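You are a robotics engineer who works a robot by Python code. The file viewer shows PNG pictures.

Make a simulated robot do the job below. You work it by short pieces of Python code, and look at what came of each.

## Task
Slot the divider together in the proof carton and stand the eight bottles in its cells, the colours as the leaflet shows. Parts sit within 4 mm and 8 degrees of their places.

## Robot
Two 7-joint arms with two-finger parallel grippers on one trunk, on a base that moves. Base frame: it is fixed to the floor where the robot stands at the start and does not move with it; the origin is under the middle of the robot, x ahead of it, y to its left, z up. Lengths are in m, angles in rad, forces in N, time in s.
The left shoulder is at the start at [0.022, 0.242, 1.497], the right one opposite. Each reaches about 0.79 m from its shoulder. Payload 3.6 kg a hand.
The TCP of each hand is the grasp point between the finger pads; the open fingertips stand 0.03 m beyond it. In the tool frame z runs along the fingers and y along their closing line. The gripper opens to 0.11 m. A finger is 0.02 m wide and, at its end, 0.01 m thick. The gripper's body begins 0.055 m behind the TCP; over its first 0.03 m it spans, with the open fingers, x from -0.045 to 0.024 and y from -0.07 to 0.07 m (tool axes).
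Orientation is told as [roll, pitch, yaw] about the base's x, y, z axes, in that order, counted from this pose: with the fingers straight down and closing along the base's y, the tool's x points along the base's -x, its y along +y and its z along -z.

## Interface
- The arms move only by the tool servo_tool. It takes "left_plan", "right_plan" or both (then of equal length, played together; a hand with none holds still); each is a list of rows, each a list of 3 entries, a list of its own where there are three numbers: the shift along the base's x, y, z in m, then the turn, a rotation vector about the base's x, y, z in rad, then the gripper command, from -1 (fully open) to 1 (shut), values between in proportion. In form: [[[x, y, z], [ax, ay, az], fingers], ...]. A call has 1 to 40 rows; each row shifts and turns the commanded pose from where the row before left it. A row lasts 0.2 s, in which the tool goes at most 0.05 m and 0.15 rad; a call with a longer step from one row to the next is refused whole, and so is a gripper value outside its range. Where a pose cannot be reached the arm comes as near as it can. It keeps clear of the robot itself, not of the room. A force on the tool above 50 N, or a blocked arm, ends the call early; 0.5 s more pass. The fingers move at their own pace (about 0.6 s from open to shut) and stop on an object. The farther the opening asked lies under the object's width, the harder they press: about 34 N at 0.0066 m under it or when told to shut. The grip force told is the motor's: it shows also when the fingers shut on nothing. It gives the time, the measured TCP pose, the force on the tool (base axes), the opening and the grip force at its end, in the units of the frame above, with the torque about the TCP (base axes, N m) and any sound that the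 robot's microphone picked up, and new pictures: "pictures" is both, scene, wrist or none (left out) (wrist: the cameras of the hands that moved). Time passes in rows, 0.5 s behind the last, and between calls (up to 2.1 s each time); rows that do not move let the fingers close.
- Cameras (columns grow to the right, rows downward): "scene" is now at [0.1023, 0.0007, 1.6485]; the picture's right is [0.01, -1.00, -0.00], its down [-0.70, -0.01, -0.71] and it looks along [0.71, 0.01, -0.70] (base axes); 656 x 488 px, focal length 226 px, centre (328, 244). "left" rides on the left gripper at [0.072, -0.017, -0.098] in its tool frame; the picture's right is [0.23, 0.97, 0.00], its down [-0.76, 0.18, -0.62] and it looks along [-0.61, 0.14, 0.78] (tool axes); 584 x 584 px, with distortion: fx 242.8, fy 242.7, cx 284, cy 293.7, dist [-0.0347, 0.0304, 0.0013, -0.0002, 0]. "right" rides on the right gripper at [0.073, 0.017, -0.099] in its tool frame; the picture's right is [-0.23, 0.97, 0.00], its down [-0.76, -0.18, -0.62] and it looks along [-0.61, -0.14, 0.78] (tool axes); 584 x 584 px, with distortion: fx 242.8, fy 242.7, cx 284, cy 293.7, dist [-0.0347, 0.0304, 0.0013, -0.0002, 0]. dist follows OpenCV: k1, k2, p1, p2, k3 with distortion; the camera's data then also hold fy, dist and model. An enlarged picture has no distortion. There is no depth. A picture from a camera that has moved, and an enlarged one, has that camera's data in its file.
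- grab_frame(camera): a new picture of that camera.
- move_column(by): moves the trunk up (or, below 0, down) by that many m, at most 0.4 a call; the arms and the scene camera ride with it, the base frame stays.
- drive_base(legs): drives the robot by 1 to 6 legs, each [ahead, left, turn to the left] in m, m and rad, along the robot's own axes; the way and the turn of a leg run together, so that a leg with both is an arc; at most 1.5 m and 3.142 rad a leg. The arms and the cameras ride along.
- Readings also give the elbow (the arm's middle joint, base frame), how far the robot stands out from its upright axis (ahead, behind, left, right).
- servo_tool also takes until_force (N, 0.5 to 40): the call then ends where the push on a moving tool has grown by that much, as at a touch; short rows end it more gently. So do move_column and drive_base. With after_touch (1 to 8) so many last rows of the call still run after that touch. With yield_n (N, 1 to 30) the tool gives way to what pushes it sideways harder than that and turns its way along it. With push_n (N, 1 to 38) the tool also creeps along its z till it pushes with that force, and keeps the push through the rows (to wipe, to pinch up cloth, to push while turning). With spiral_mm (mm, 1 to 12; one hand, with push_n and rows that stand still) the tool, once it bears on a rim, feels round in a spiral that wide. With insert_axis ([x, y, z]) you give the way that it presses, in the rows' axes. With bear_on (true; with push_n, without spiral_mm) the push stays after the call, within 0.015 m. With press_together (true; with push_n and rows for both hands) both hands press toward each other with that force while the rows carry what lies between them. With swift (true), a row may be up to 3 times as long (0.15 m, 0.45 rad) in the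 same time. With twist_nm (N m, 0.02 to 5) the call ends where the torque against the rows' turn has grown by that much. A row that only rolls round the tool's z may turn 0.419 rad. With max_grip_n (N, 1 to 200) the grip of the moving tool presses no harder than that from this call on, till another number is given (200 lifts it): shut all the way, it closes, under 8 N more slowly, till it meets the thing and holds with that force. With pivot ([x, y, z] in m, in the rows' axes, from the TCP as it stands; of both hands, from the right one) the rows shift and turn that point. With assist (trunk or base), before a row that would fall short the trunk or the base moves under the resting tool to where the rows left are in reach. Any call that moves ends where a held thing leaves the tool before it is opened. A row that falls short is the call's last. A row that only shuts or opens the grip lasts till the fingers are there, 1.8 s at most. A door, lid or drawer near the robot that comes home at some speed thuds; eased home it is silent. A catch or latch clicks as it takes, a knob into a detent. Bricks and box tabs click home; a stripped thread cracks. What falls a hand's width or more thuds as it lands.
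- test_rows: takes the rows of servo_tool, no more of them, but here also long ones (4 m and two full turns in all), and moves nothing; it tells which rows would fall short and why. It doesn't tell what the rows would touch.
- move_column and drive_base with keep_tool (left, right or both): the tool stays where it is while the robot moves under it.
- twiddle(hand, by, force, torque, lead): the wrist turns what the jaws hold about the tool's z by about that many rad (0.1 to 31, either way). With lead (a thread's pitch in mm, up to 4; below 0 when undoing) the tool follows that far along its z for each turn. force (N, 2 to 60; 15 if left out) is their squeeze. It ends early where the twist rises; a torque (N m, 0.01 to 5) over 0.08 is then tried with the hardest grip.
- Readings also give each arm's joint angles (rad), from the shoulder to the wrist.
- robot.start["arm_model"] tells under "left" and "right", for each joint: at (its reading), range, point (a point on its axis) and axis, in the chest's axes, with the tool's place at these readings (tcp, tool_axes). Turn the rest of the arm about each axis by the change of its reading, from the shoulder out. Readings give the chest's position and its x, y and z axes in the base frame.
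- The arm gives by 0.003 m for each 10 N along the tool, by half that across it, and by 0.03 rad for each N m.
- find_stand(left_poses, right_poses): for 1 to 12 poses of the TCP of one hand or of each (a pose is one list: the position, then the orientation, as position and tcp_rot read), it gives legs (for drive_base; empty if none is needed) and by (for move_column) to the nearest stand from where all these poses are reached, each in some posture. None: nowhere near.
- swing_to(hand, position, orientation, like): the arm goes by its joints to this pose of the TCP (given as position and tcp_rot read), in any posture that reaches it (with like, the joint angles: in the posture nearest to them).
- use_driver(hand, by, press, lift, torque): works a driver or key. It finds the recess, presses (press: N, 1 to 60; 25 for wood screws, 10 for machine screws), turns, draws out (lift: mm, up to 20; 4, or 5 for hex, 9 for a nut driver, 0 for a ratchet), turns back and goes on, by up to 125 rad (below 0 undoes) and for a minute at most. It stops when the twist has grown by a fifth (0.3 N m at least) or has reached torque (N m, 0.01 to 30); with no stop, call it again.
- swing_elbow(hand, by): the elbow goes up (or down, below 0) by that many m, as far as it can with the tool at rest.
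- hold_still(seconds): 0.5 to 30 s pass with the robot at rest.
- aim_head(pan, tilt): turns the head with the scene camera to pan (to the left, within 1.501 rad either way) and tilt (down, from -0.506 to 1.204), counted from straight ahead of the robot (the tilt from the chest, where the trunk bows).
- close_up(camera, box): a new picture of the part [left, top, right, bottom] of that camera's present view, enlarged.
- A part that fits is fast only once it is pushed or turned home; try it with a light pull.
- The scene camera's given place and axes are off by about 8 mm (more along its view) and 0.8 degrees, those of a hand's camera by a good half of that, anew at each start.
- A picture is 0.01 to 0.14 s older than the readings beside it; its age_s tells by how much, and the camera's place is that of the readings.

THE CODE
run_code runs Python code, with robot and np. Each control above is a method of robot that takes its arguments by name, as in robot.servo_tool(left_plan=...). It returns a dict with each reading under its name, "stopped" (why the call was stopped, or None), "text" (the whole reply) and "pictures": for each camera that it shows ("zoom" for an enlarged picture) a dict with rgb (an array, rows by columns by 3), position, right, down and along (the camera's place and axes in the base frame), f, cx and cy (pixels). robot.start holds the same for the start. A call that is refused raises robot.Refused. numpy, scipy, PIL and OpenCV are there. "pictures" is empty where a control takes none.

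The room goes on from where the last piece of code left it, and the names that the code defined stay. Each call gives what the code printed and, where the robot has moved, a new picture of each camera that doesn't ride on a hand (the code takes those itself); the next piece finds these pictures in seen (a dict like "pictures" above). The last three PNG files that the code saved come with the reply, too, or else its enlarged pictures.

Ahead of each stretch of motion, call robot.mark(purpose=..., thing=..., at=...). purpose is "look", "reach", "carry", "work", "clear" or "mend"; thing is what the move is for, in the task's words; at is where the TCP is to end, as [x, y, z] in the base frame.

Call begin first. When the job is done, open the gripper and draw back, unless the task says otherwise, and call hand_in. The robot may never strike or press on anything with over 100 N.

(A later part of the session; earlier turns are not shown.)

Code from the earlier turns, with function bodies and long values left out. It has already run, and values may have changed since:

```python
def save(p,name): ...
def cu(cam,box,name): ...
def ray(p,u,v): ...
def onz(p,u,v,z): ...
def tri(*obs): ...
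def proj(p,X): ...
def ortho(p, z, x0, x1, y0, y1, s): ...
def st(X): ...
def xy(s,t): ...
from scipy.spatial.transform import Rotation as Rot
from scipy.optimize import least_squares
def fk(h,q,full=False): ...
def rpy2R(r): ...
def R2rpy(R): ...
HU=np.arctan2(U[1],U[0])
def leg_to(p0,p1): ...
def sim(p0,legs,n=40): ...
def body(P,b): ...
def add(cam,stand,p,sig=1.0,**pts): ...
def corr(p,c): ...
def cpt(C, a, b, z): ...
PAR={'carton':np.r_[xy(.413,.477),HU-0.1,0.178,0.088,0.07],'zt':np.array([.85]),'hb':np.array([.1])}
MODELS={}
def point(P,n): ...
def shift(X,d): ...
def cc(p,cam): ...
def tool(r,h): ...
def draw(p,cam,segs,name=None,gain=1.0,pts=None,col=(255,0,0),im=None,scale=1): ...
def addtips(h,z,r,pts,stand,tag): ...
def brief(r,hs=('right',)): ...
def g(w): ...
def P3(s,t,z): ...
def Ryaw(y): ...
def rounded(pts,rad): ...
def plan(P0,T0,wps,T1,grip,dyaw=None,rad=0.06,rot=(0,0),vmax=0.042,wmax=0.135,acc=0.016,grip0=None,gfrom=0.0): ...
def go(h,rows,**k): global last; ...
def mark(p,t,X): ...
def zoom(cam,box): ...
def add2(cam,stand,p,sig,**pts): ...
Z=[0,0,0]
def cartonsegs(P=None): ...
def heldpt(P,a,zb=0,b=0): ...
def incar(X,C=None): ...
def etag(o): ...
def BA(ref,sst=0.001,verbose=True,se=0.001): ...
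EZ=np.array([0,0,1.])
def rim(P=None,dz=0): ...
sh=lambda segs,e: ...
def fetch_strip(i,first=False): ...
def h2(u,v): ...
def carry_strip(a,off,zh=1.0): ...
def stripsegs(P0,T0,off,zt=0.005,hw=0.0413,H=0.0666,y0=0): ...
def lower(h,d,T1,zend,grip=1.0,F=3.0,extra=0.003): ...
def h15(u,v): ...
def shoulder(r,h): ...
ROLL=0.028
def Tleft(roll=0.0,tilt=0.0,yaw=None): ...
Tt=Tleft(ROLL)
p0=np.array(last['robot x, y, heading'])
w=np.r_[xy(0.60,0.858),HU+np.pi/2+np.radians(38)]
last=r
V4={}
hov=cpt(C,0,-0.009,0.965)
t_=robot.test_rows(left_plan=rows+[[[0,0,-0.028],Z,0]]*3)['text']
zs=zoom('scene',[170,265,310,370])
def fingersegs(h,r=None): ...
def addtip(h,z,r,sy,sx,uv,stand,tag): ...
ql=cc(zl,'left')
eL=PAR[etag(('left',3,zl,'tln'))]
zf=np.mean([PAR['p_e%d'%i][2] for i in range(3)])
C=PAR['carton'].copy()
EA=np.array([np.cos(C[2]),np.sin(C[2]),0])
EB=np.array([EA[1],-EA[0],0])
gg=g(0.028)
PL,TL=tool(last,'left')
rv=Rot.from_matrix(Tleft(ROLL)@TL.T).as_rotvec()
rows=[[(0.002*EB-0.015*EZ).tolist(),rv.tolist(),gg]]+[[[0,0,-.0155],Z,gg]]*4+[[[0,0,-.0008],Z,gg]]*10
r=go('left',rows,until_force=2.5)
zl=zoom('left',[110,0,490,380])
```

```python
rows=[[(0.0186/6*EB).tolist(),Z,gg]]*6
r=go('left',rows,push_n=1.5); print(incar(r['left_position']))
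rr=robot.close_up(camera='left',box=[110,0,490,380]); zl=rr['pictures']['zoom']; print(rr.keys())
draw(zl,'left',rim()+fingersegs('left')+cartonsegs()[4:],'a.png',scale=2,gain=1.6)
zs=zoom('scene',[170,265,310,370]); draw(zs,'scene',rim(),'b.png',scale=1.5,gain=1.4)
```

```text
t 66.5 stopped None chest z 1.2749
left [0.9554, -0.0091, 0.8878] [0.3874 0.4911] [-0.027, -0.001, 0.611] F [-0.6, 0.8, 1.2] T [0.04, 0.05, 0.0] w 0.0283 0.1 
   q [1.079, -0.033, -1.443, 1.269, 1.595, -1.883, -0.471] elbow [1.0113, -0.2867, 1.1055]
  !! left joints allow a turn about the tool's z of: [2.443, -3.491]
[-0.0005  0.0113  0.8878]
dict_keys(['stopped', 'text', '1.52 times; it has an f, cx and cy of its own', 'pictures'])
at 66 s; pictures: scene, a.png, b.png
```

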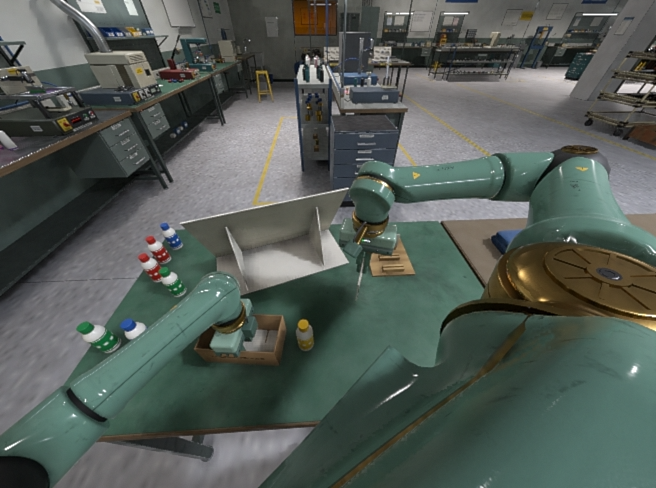

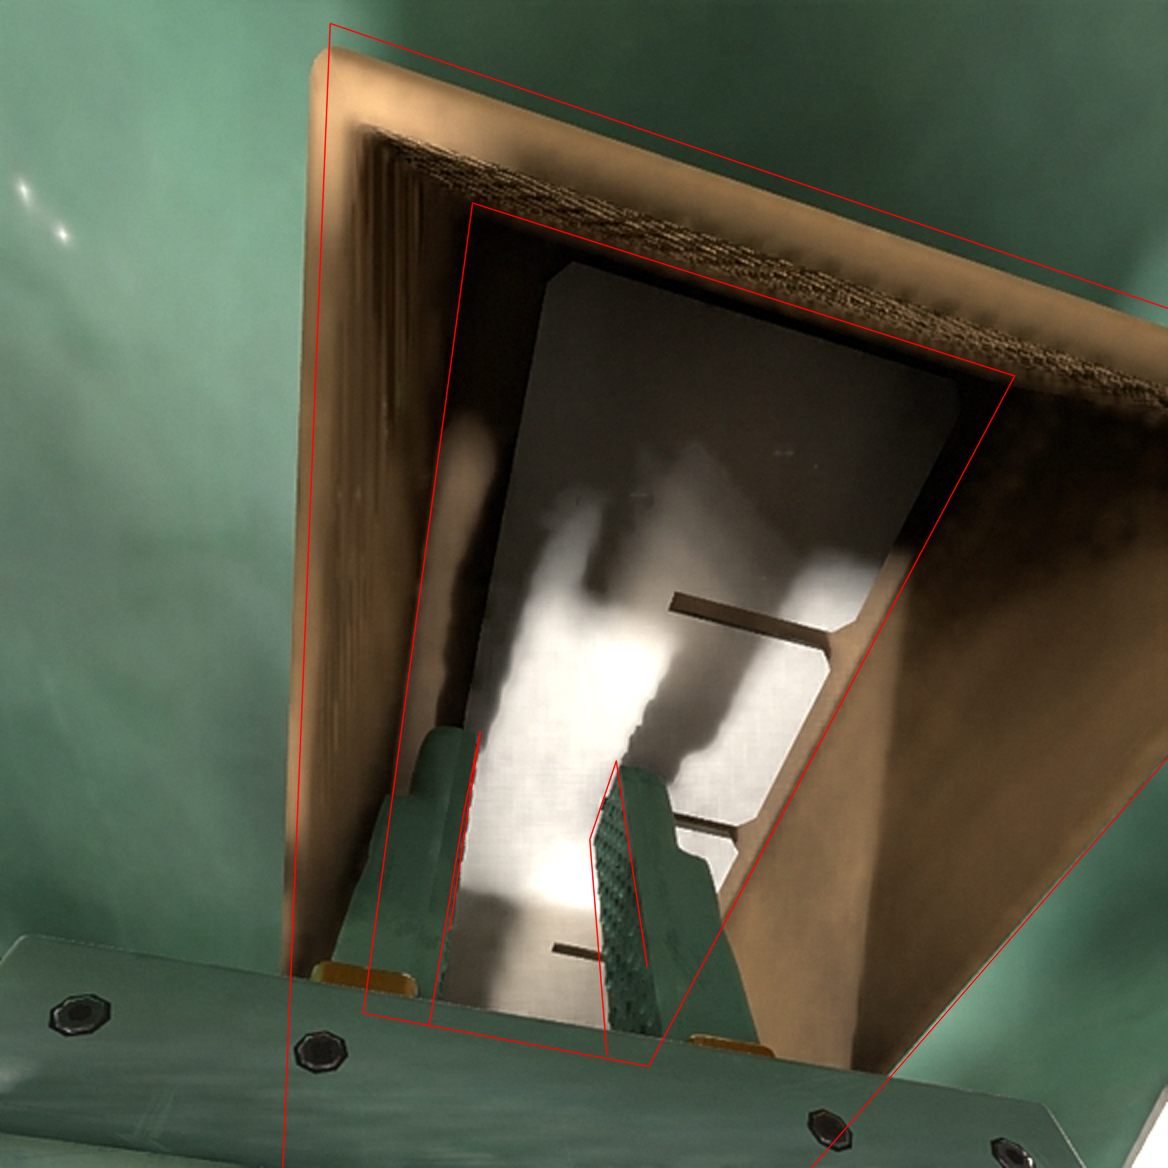

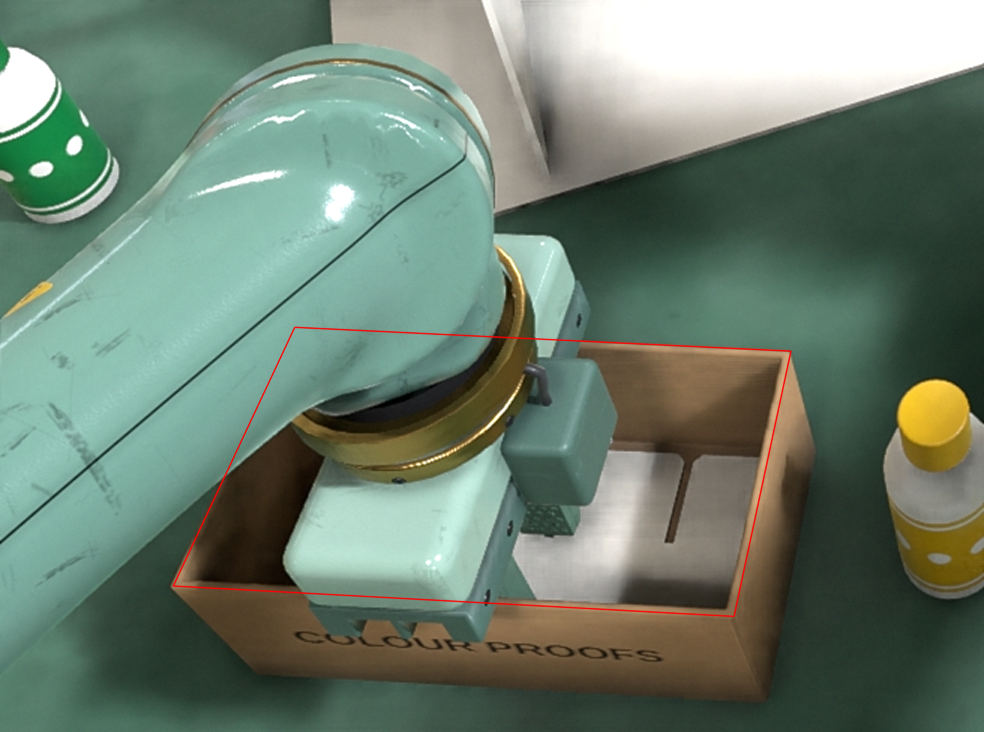

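```python
ql=cc(zl,'left')
print([incar(onz(ql,*h2(*uv),zf-eL[2])+eL) for uv in [(547,284),(465,725),(671,601),(553,947),(855,622),(828,672),(737,855)]])
rows=[[[0,0,-.0008],Z,gg]]+[[[0,0,-.00007],Z,g(w_)] for w_ in (0.023,0.018,0.013,0.008,0.003)]+[[(0.001*EB).tolist(),Z,g(0.003)]]
r=go('left',rows); print(incar(r['left_position']))
zl=zoom('left',[110,0,490,380])
draw(zl,'left',sh(rim()+cartonsegs()[4:],eL)+fingersegs('left'),'a.png',scale=2,gain=1.6)
zs=zoom('scene',[170,265,310,370]); draw(zs,'scene',rim(),'b.png',scale=1.5,gain=1.4)
```

```text
[array([-0.0813,  0.0295,  0.8559]), array([-0.0105,  0.029 ,  0.8559]), array([-0.0437, -0.003 ,  0.8559]), array([ 0.0438, -0.0032,  0.8559]), array([-0.0483, -0.0365,  0.8559]), array([-0.0386, -0.0362,  0.8559]), array([ 0.0054, -0.0365,  0.8559])]
t 69.0 stopped None chest z 1.2749
left [0.9557, -0.0091, 0.8873] [0.3876 0.4913] [-0.023, -0.003, 0.613] F [0.0, 2.3, 4.7] T [0.07, 0.06, -0.01] w 0.0029 0.9 
   q [1.077, -0.031, -1.443, 1.272, 1.592, -1.88, -0.473] elbow [1.0128, -0.2865, 1.1033]
  !! left joints allow a turn about the tool's z of: [2.443, -3.491]
[-0.0003  0.0115  0.8873]
at 69 s; pictures: scene, a.png, b.png
```

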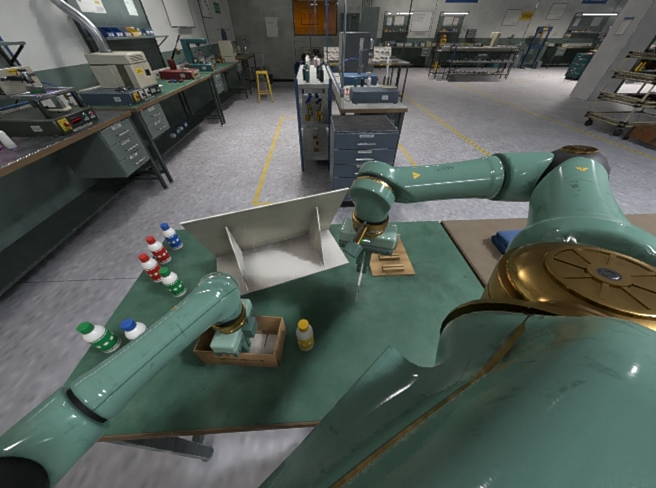

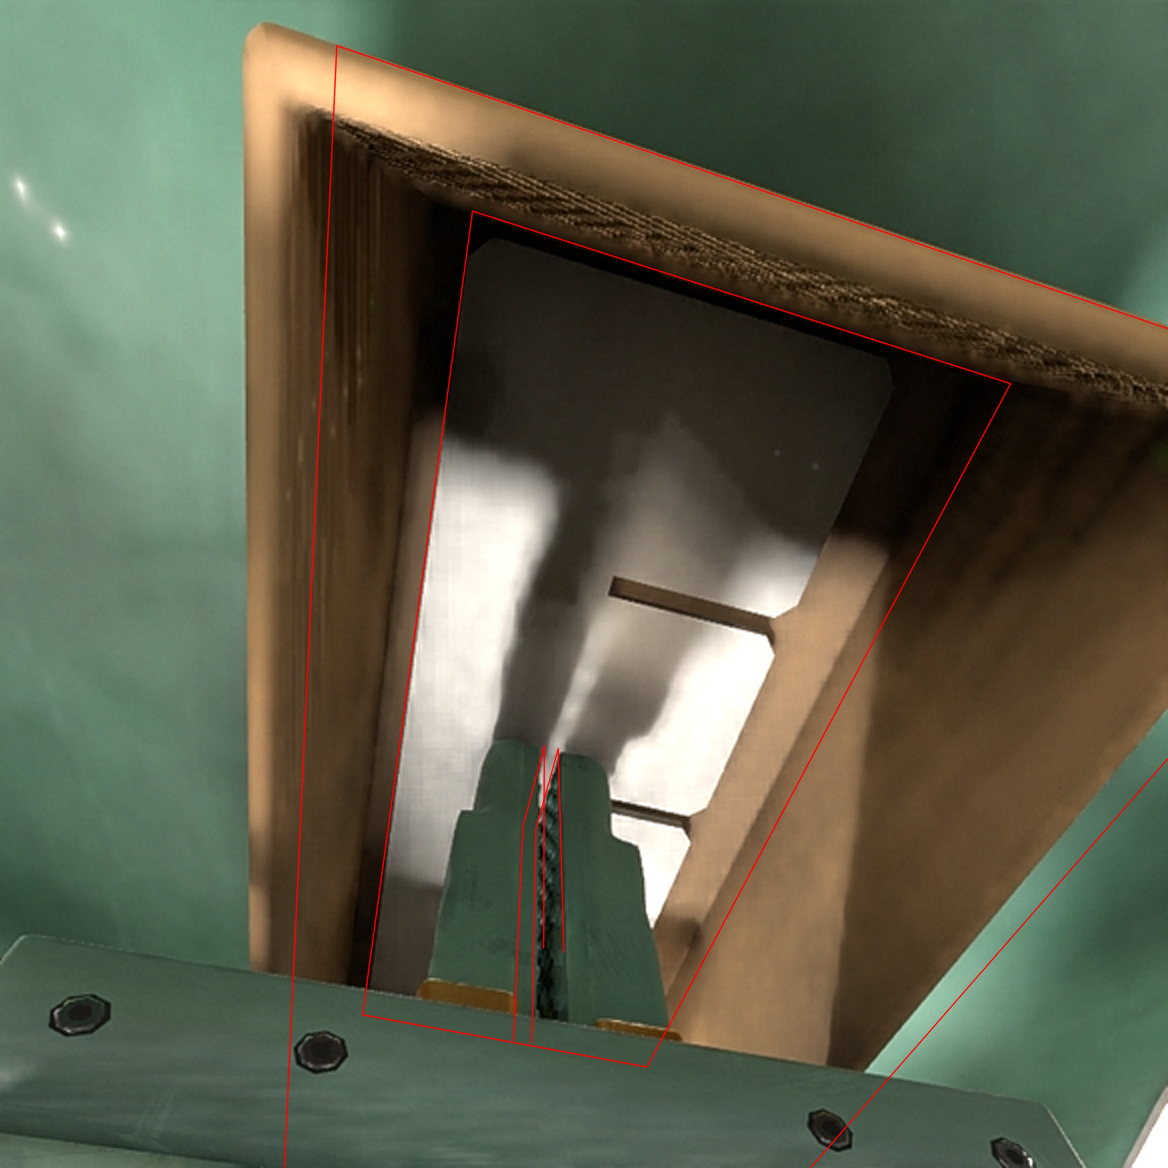

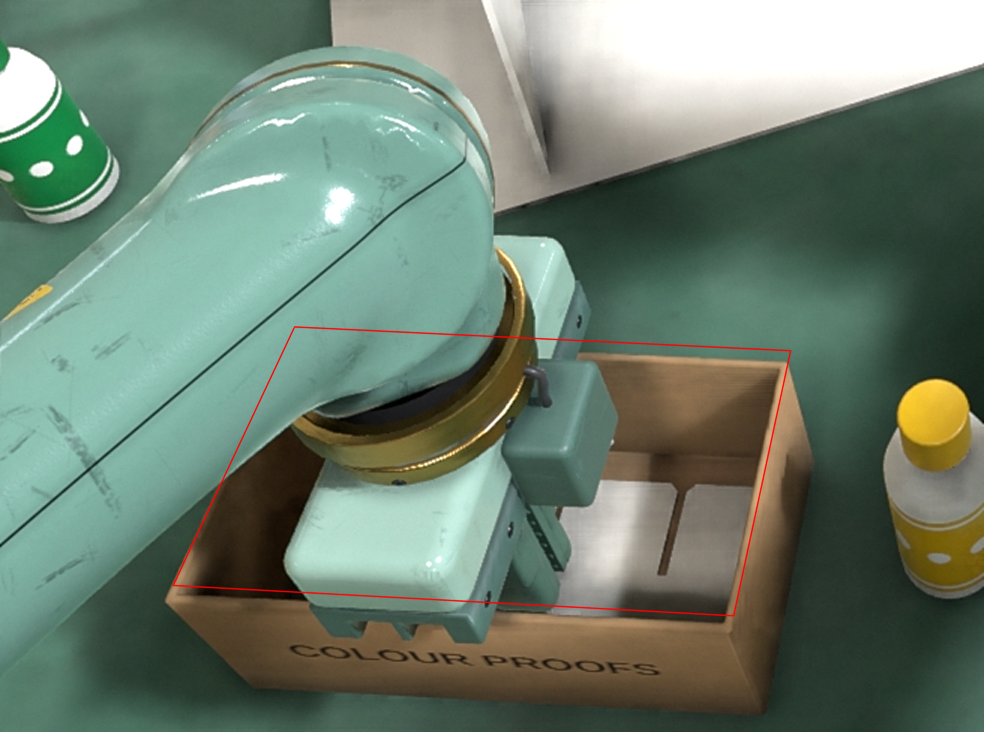

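```python
gg=g(0.003)
rows=[[[0,0,.0004],Z,gg]]+[[(0.0025*EB).tolist(),Z,gg]]*4
r=go('left',rows); print(incar(r['left_position']))
zl=zoom('left',[110,0,490,380])
draw(zl,'left',sh(rim()+cartonsegs()[4:],eL)+fingersegs('left'),'a.png',scale=2,gain=1.6)
zs=zoom('scene',[170,275,310,380]); draw(zs,'scene',rim(),'b.png',scale=2,gain=1.4)
```

```text
t 70.5 stopped None chest z 1.2749
left [0.9618, -0.0173, 0.8869] [0.3868 0.5015] [-0.02, -0.003, 0.613] F [-1.2, 1.7, 3.4] T [0.09, 0.07, -0.01] w 0.0027 1.1 
   q [1.07, 0.003, -1.452, 1.335, 1.595, -1.888, -0.44] elbow [1.0075, -0.3002, 1.1034]
  !! left joints allow a turn about the tool's z of: [2.443, -3.491]
[0.0001 0.0217 0.8869]
at 70 s; pictures: scene, a.png, b.png
```

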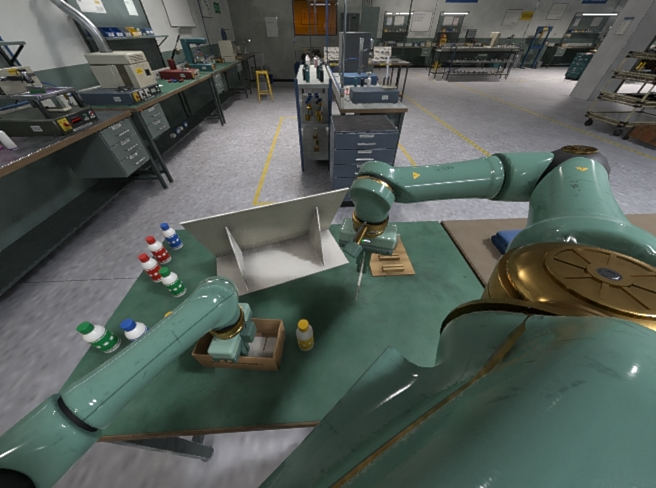

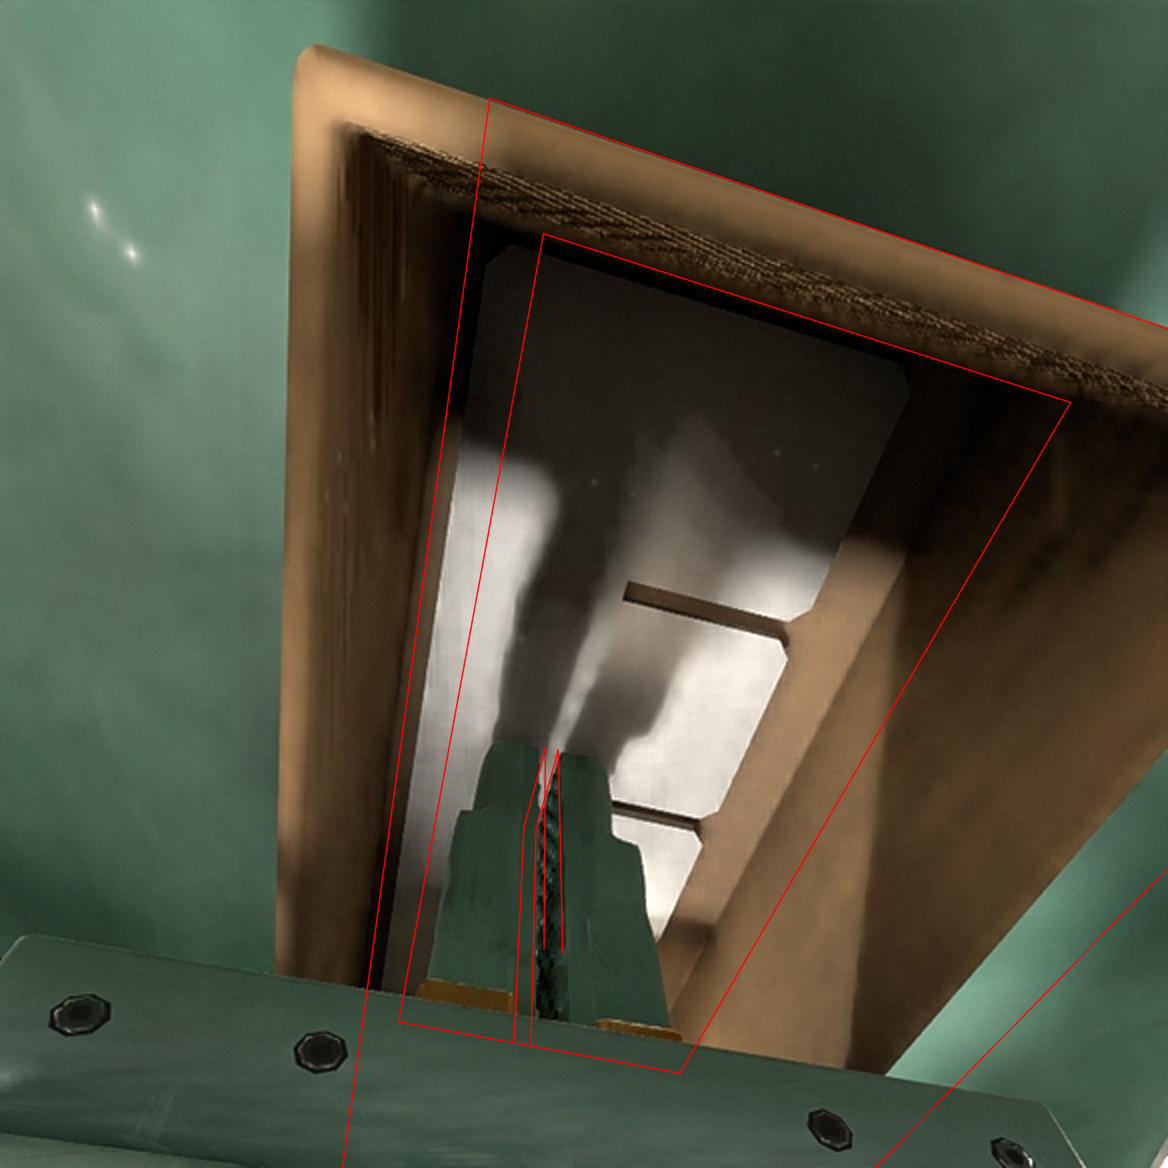

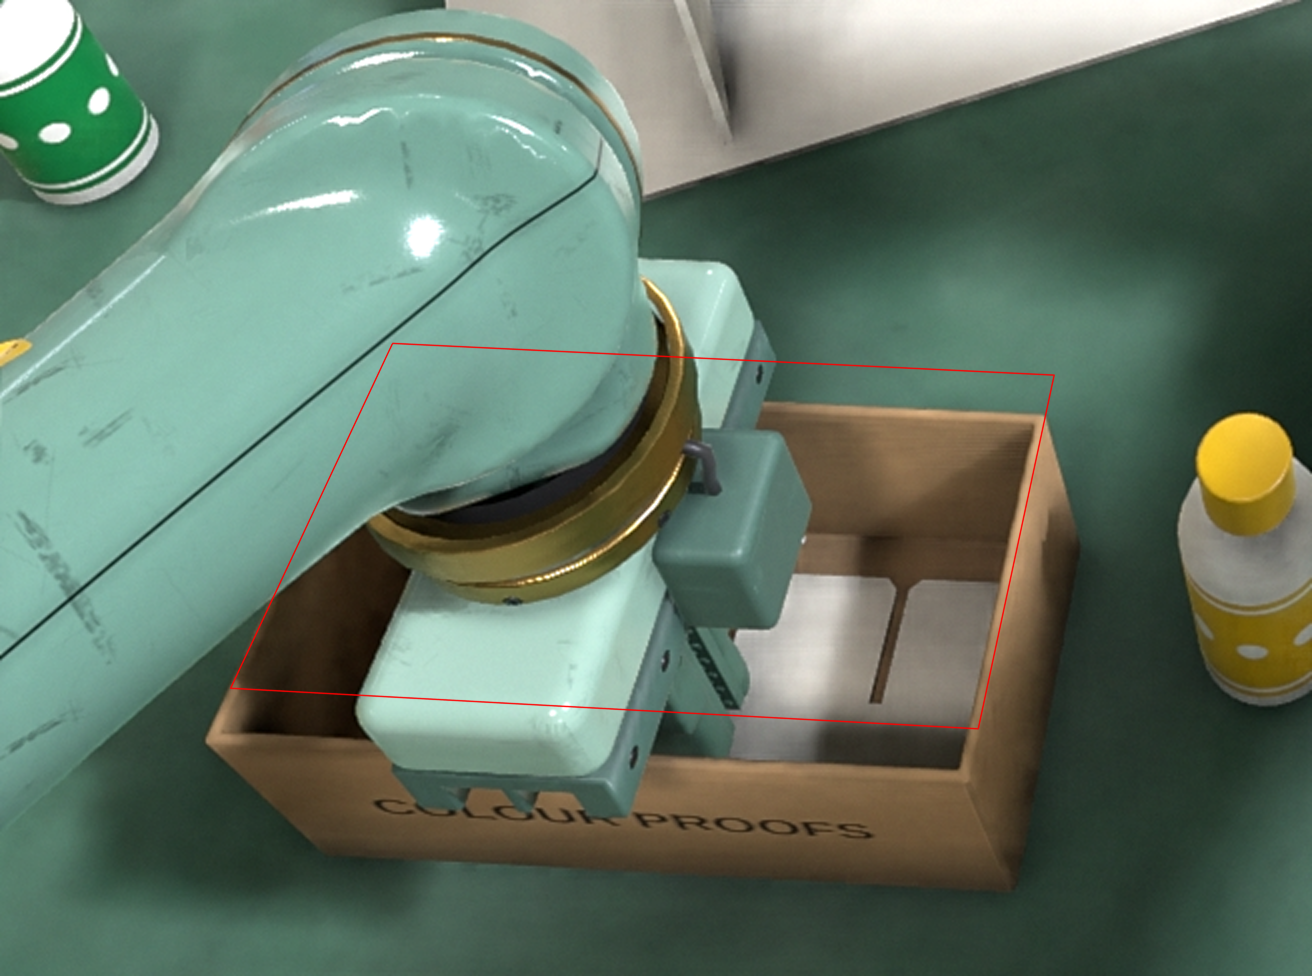

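```python
ZR=PAR['zt'][0]+PAR['carton'][5]; C0=C.copy()
def fitcarton(p,cam,obs,Cin=None,e=np.zeros(3),conv=h2):
    q=cc(p,cam); Cin=(C if Cin is None else Cin).copy()
    def res(x):
        P=dict(PAR); P['carton']=np.r_[x,Cin[3:]]
        return np.concatenate([proj(q,point(P,n)-e)[0]-conv(*uv) for n,uv in obs.items()])
    s=least_squares(res,Cin[:3],x_scale=.01); print('carton',incar(np.r_[s.x[:2],0],C0)[:2],'dyaw',round(s.x[2]-C0[2],4),'res',np.abs(s.fun).max().round(2)); return np.r_[s.x,Cin[3:]]
Cn=fitcarton(zs,'scene',dict(tln=(205,742),trn=(968,776),trf=(1046,415)))
print('strip edge',incar(onz(cc(zs,'scene'),*h2(889,578),zf),Cn))
PL,TL=tool(last,'left'); tgt=cpt(C0,0,-0.0189,0.8895)
rows=[[[0,0,.0026],Z,gg]]+plan(PL+[0,0,.0026],TL,[tgt],Tleft(-0.012),g(0.034),vmax=0.006,acc=0.003,rot=(0,0.025))
r=go('left',rows); print(incar(r['left_position']))
gg=g(0.034)
r=go('left',[[[0,0,-.0008],Z,gg]]*6,until_force=3.0); print(incar(r['left_position']))
zl=zoom('left',[110,0,490,380]); draw(zl,'left',fingersegs('left'),'a.png',scale=1.5,gain=1.6)
zs=zoom('scene',[170,265,310,370]); draw(zs,'scene',rim(),'b.png',scale=1.5,gain=1.4)
```

```text
carton [0.     0.0116] dyaw 0.007 res 1.01
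strip edge [ 0.0398 -0.0286  0.8559]
t 72.7 stopped None chest z 1.2749
left [0.9376, 0.0149, 0.8891] [0.3899 0.4613] [0.0, 0.001, 0.604] F [-0.9, 0.1, -0.1] T [-0.01, -0.02, 0.01] w 0.034 0.0 
   q [1.091, -0.117, -1.417, 1.117, 1.55, -1.826, -0.578] elbow [1.013, -0.2635, 1.1138]
  !! left joints allow a turn about the tool's z of: [2.269, -3.491]
[-0.0015 -0.0186  0.8891]
t 74.4 stopped stopped in row 6 (left hand): the force on the tool changed by as much as was asked; the commanded pose now lies on the row's line, as far along as the tool got chest z 1.2749
left [0.938, 0.0147, 0.8878] [0.3901 0.4617] [0.0, 0.001, 0.604] F [-0.1, -0.1, 1.5] T [-0.04, -0.03, 0.02] w 0.034 0.0 
   q [1.089, -0.12, -1.417, 1.11, 1.545, -1.819, -0.583] elbow [1.0151, -0.2606, 1.1122]
  !! left joints allow a turn about the tool's z of: [2.269, -3.491]
  !! stopped in row 6 (left hand): the force on the tool changed by as much as was asked; the commanded pose now lies on the row's line, as far along as the tool got
[-0.0013 -0.0182  0.8878]
at 74 s; pictures: scene, a.png, b.png
```

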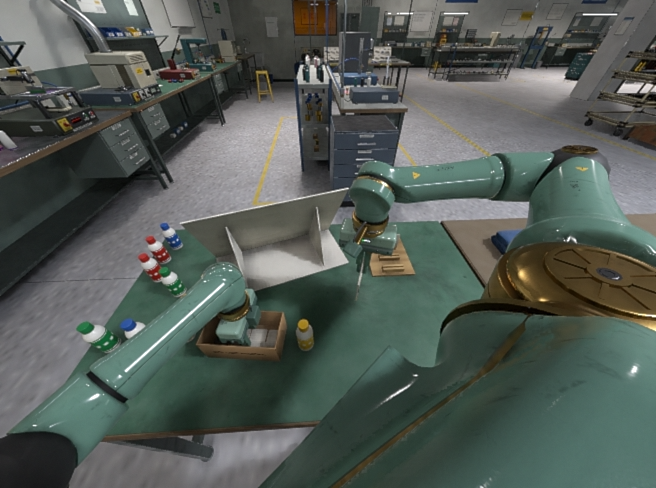

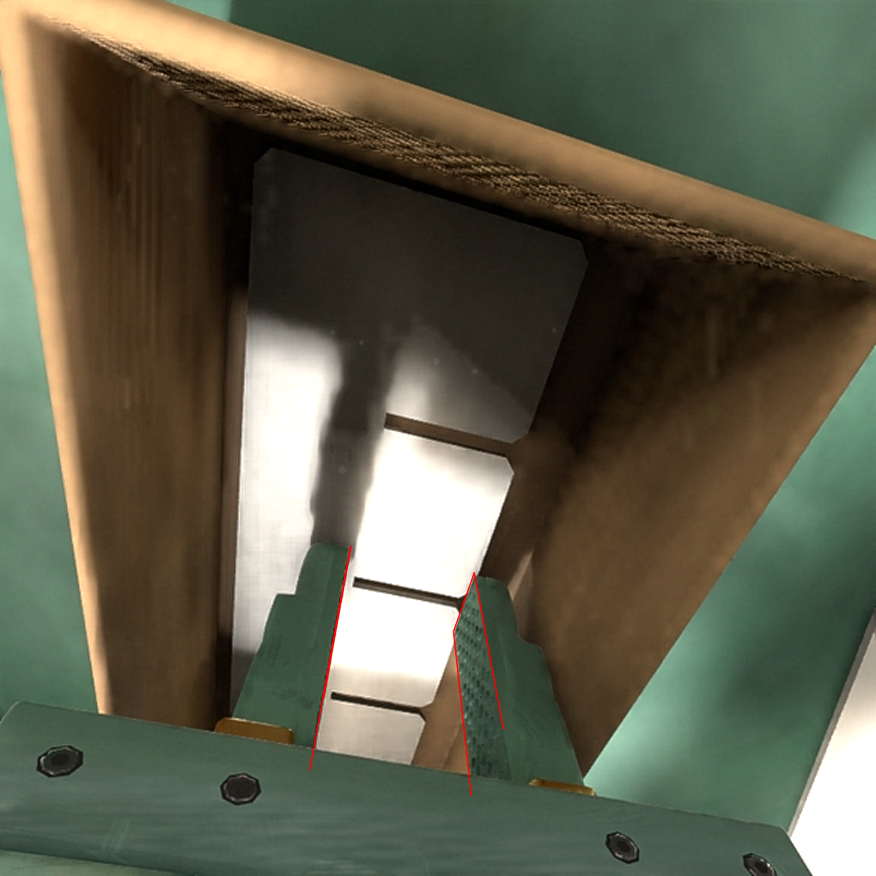

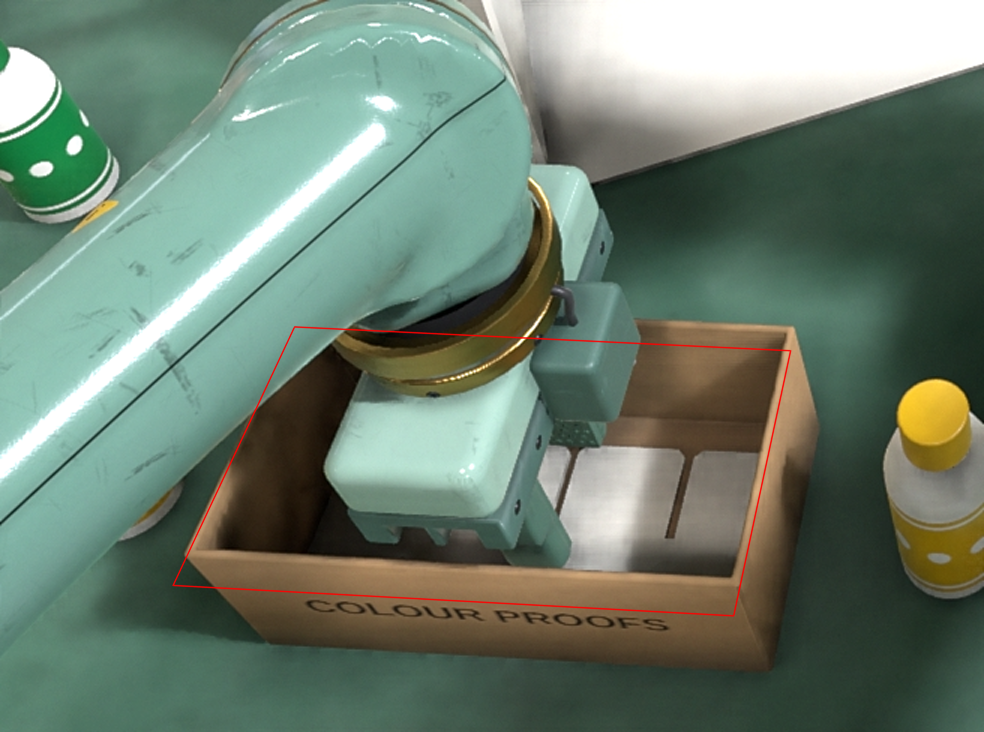

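```python
Cn=fitcarton(zs,'scene',dict(tln=(186,554),trn=(740,582),trf=(794,327)),conv=h15)
print('far pad to wall',incar(last['left_position'],Cn)[1]-0.017+0.0424)
r=go('left',[[[0,0,-.0005],Z,gg],[Z,Z,g(.0375)],[Z,Z,g(.041)],[Z,Z,g(.0445)]]); gg=g(.0445); print(incar(r['left_position']))
zl=zoom('left',[110,0,490,380]); draw(zl,'left',fingersegs('left'),'a.png',scale=2,gain=1.6)
zs=zoom('scene',[190,295,295,370]); draw(zs,'scene',[],'b.png',scale=2,gain=1.4)
```

```text
carton [-0.0003 -0.0096] dyaw 0.0012 res 1.23
far pad to wall 0.016887064127723915
t 75.3 stopped None chest z 1.275
left [0.9382, 0.0145, 0.8878] [0.3901 0.462 ] [0.004, 0.0, 0.605] F [-0.3, 1.0, 4.9] T [-0.03, 0.02, -0.03] w 0.0446 0.0 
   q [1.087, -0.115, -1.419, 1.119, 1.543, -1.817, -0.579] elbow [1.0194, -0.2625, 1.1094]
  !! left_mean force: [-0.12, 0.13, 2.0]
  !! right_mean force: [0.27, -0.24, -0.34]
  !! left joints allow a turn about the tool's z of: [2.269, -3.491]
[-0.0012 -0.0179  0.8878]
at 75 s; pictures: scene, a.png, b.png
```

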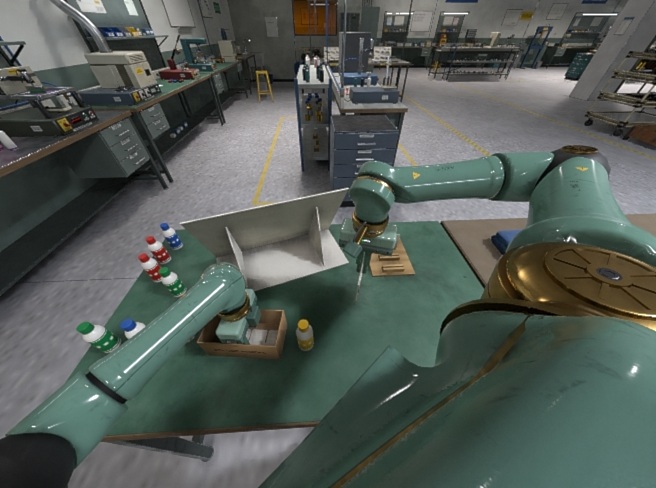

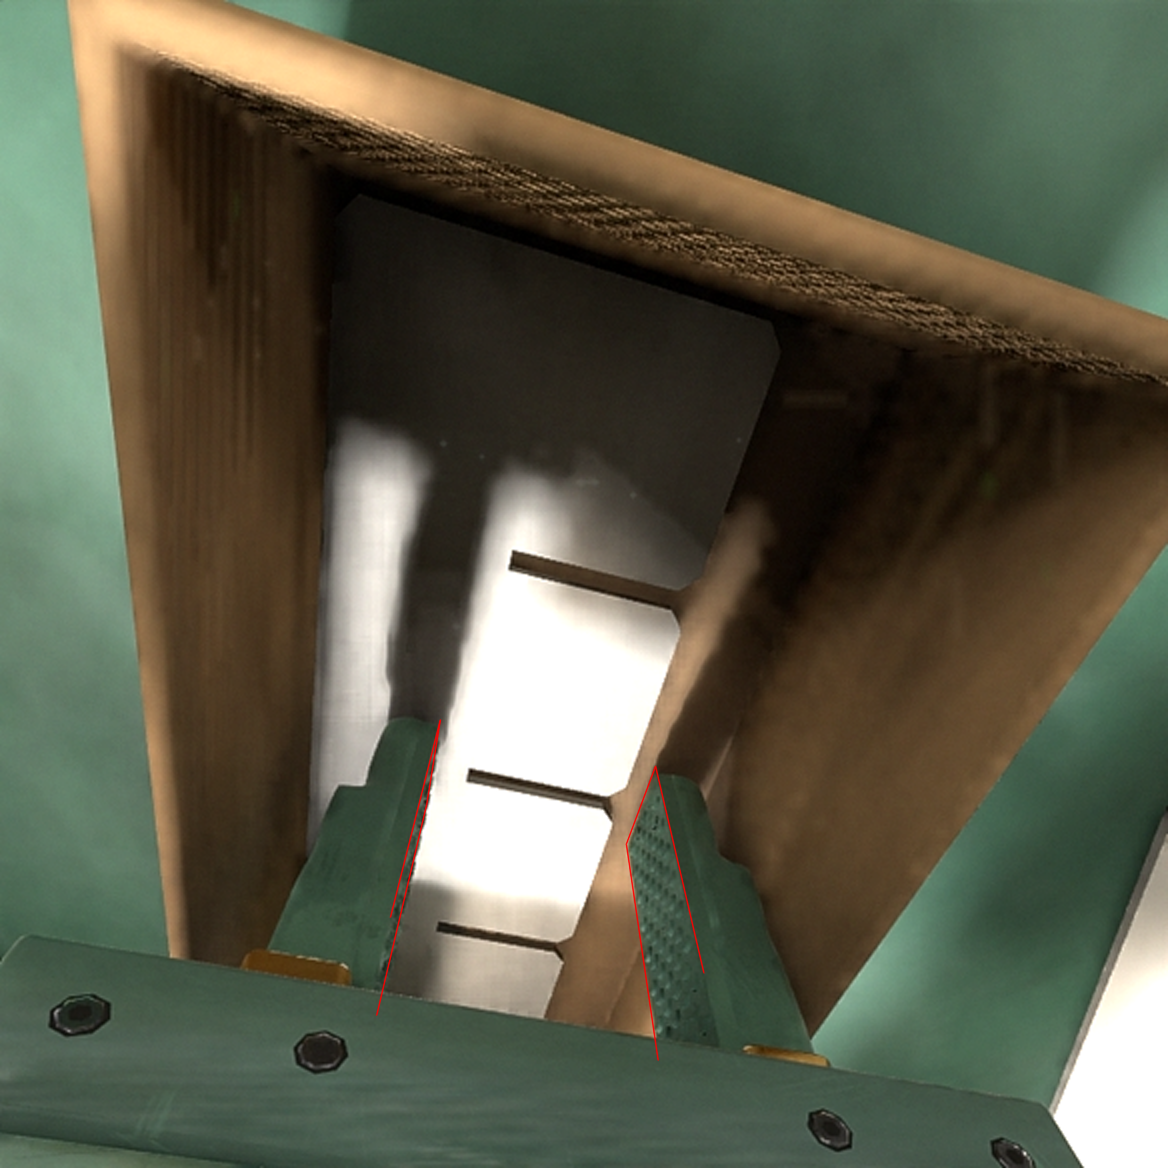

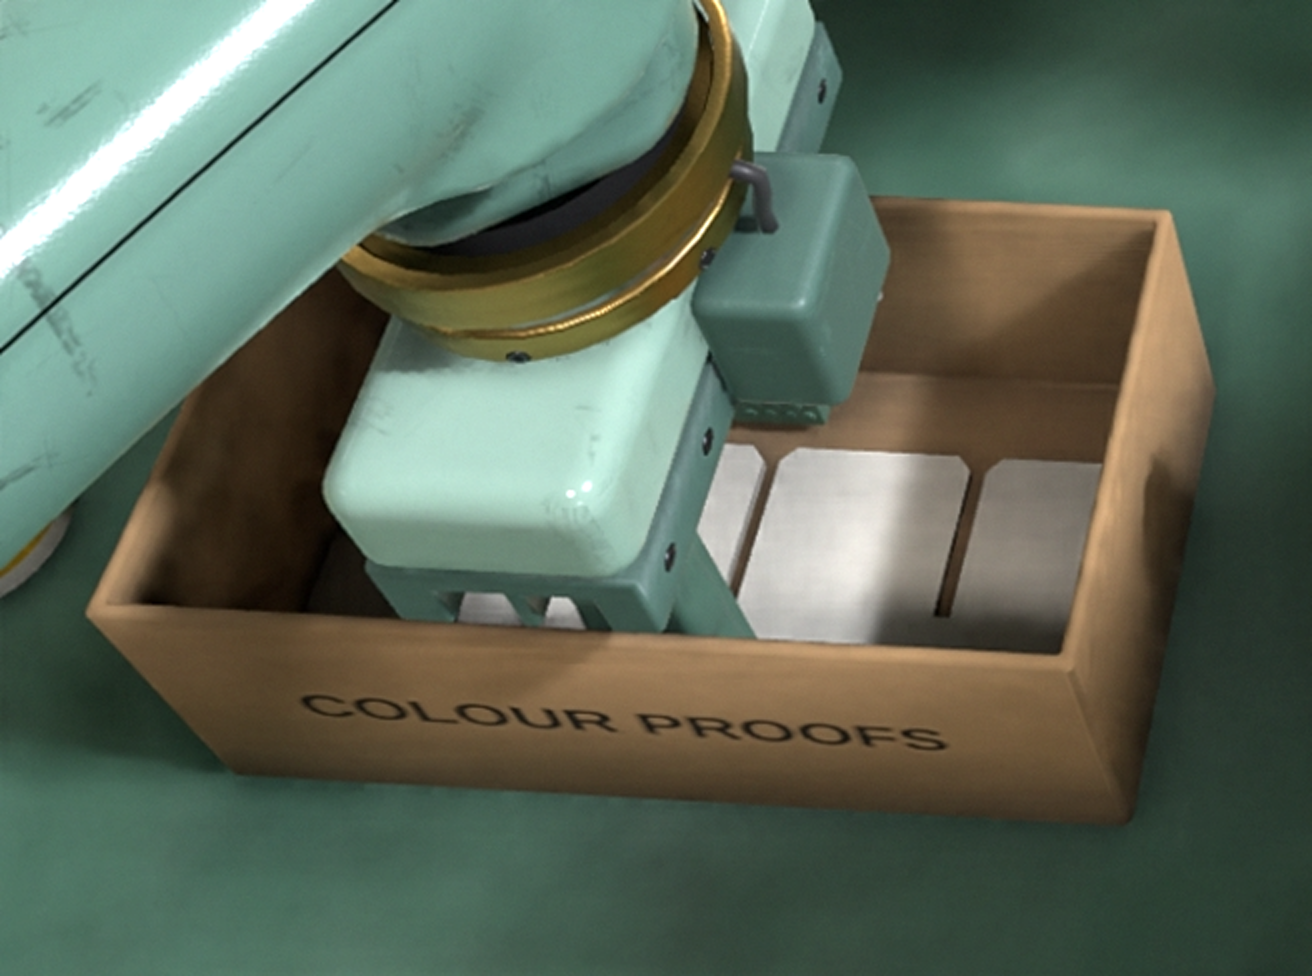

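```python
Cn=fitcarton(zs,'scene',dict(tln=(85,614),trn=(1071,667),trf=(1169,211)))
print('strip edge',incar(onz(cc(zs,'scene'),*h2(959,456),zf),Cn),incar(onz(cc(zs,'scene'),*h2(794,448),zf),Cn))
PL,TL=tool(last,'left'); padb=incar(PL,Cn)[1]-0.0223; print('far pad to wall',padb+0.0424)
WF=0.084; gg=g(WF)
top=cpt(Cn,0,padb+0.006+WF/2,0.962); low=cpt(Cn,0,padb+0.006+WF/2,0.891)
rows=[[(0.001*EB+0.003*EZ).tolist(),Z,g(.0445)]]
Pa=PL+0.001*EB+0.0017*EZ
rows+=plan(Pa,TL,[np.r_[(PL+0.004*EB)[:2],0.966],np.r_[top[:2],0.966]],Tleft(0,0,Cn[2]),gg,grip0=g(.0445),gfrom=0.076,rad=0.006,vmax=0.03,acc=0.01)
rows+=[[Z,Z,gg]]
r=go('left',rows); print(incar(r['left_position'],Cn))
PL,TL=tool(last,'left')
rows=plan(PL,TL,[low],Tleft(0,0,Cn[2]),gg,vmax=0.025,acc=0.008)+[[(-0.003*EB-0.0006*EZ).tolist(),Z,gg]]*2
r=go('left',rows); print(incar(r['left_position'],Cn),'pad to wall',incar(r['left_position'],Cn)[1]-r['left_width']/2+0.0424)
zl=zoom('left',[110,0,490,380]); draw(zl,'left',fingersegs('left'),'a.png',scale=2,gain=1.6)
zs=zoom('scene',[190,295,295,370]); draw(zs,'scene',[],'b.png',scale=2,gain=1.4)
```

```text
carton [-0.0007 -0.0139] dyaw -0.0008 res 0.5
strip edge [ 0.0399 -0.0228  0.8559] [ 0.0047 -0.0227  0.8559]
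far pad to wall 0.0161512236129598
t 77.4 stopped None chest z 1.2749
left [0.9539, -0.0054, 0.966] [0.3887 0.4873] [0.0, 0.001, 0.607] F [0.1, -0.3, -1.4] T [0.02, 0.0, -0.01] w 0.084 0.0 
   q [1.215, -0.003, -1.407, 1.422, 1.792, -2.033, -0.309] elbow [0.9878, -0.295, 1.1469]
  !! left joints allow a turn about the tool's z of: [2.793, -4.014]
[0.0011 0.0213 0.966 ]
t 79.6 stopped None chest z 1.2749
left [0.9507, -0.0009, 0.8894] [0.3893 0.4818] [-0.003, 0.0, 0.602] F [0.2, -0.4, 0.6] T [-0.01, 0.02, 0.05] w 0.084 0.0 
   q [1.079, -0.049, -1.429, 1.244, 1.567, -1.861, -0.504] elbow [1.0126, -0.2869, 1.1066]
  !! left joints allow a turn about the tool's z of: [2.443, -3.491]
[0.001  0.0158 0.8894] pad to wall 0.01622719778366078
at 80 s; pictures: scene, a.png, b.png
```

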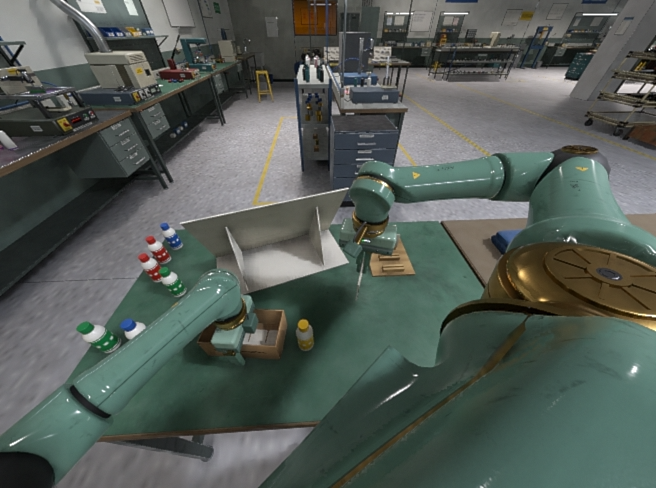

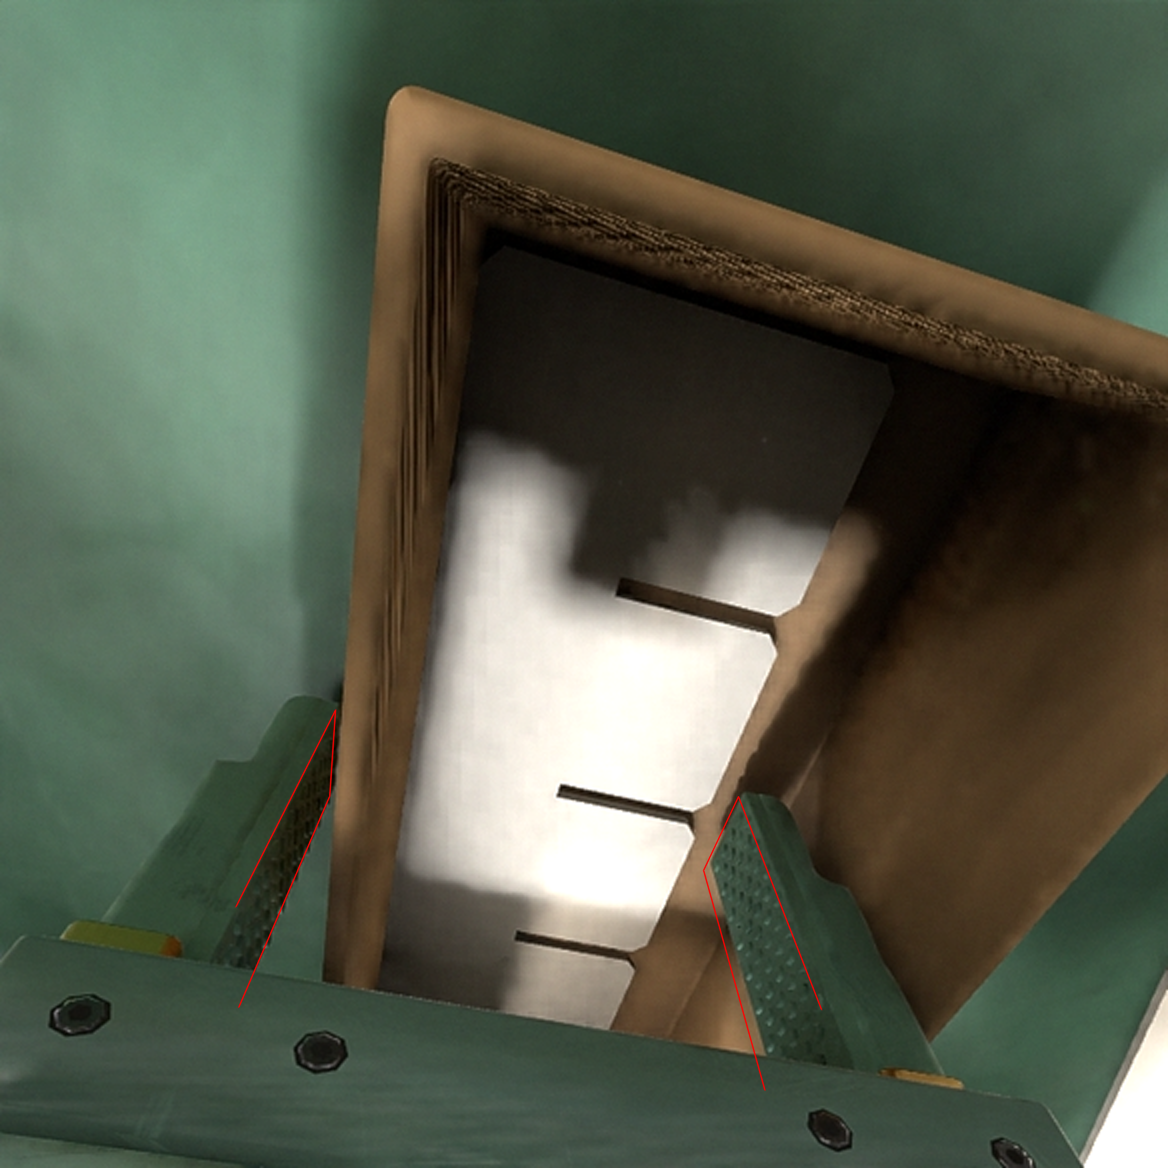

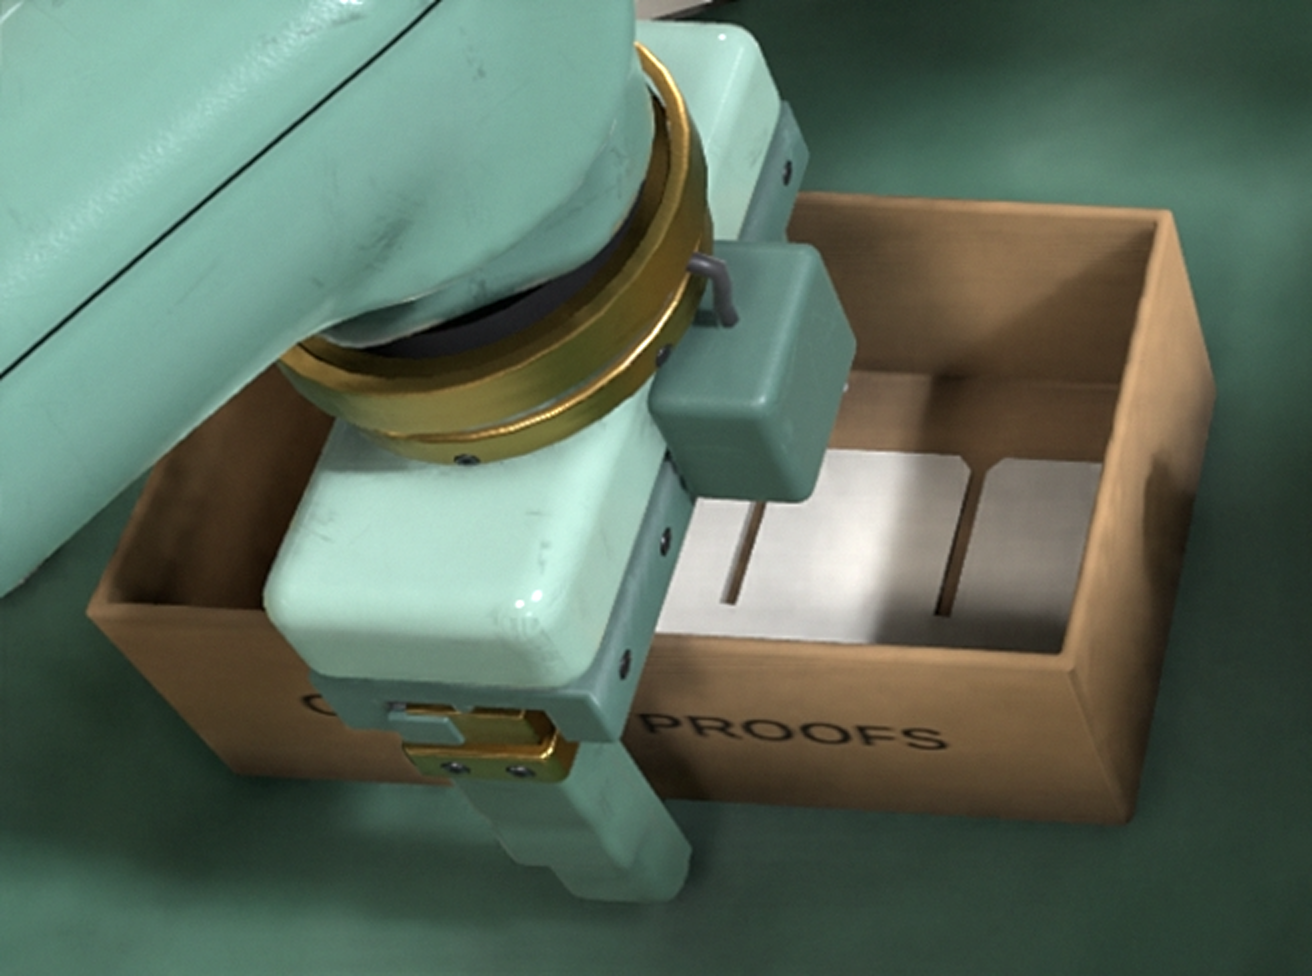

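```python
rows=[[(0.0005*EB-0.0005*EA-0.001*EZ).tolist(),Z,gg]]*2+[[[0,0,-.0006],Z,gg]]*8
r=go('left',rows,until_force=2.5); print(incar(r['left_position'],Cn))
zl=zoom('left',[270,190,420,340]); draw(zl,'left',fingersegs('left'),'a.png',scale=1.5,gain=1.6)
```

```text
t 81.8 stopped None chest z 1.2749
left [0.9499, -0.0024, 0.8841] [0.3877 0.4824] [0.002, -0.001, 0.604] F [-0.3, 0.1, 0.7] T [0.05, 0.03, 0.01] w 0.084 0.1 
   q [1.068, -0.044, -1.431, 1.241, 1.55, -1.843, -0.517] elbow [1.0122, -0.2844, 1.1022]
  !! left joints allow a turn about the tool's z of: [2.443, -3.491]
[-0.0005  0.0166  0.8841]
at 82 s; pictures: scene, a.png
```

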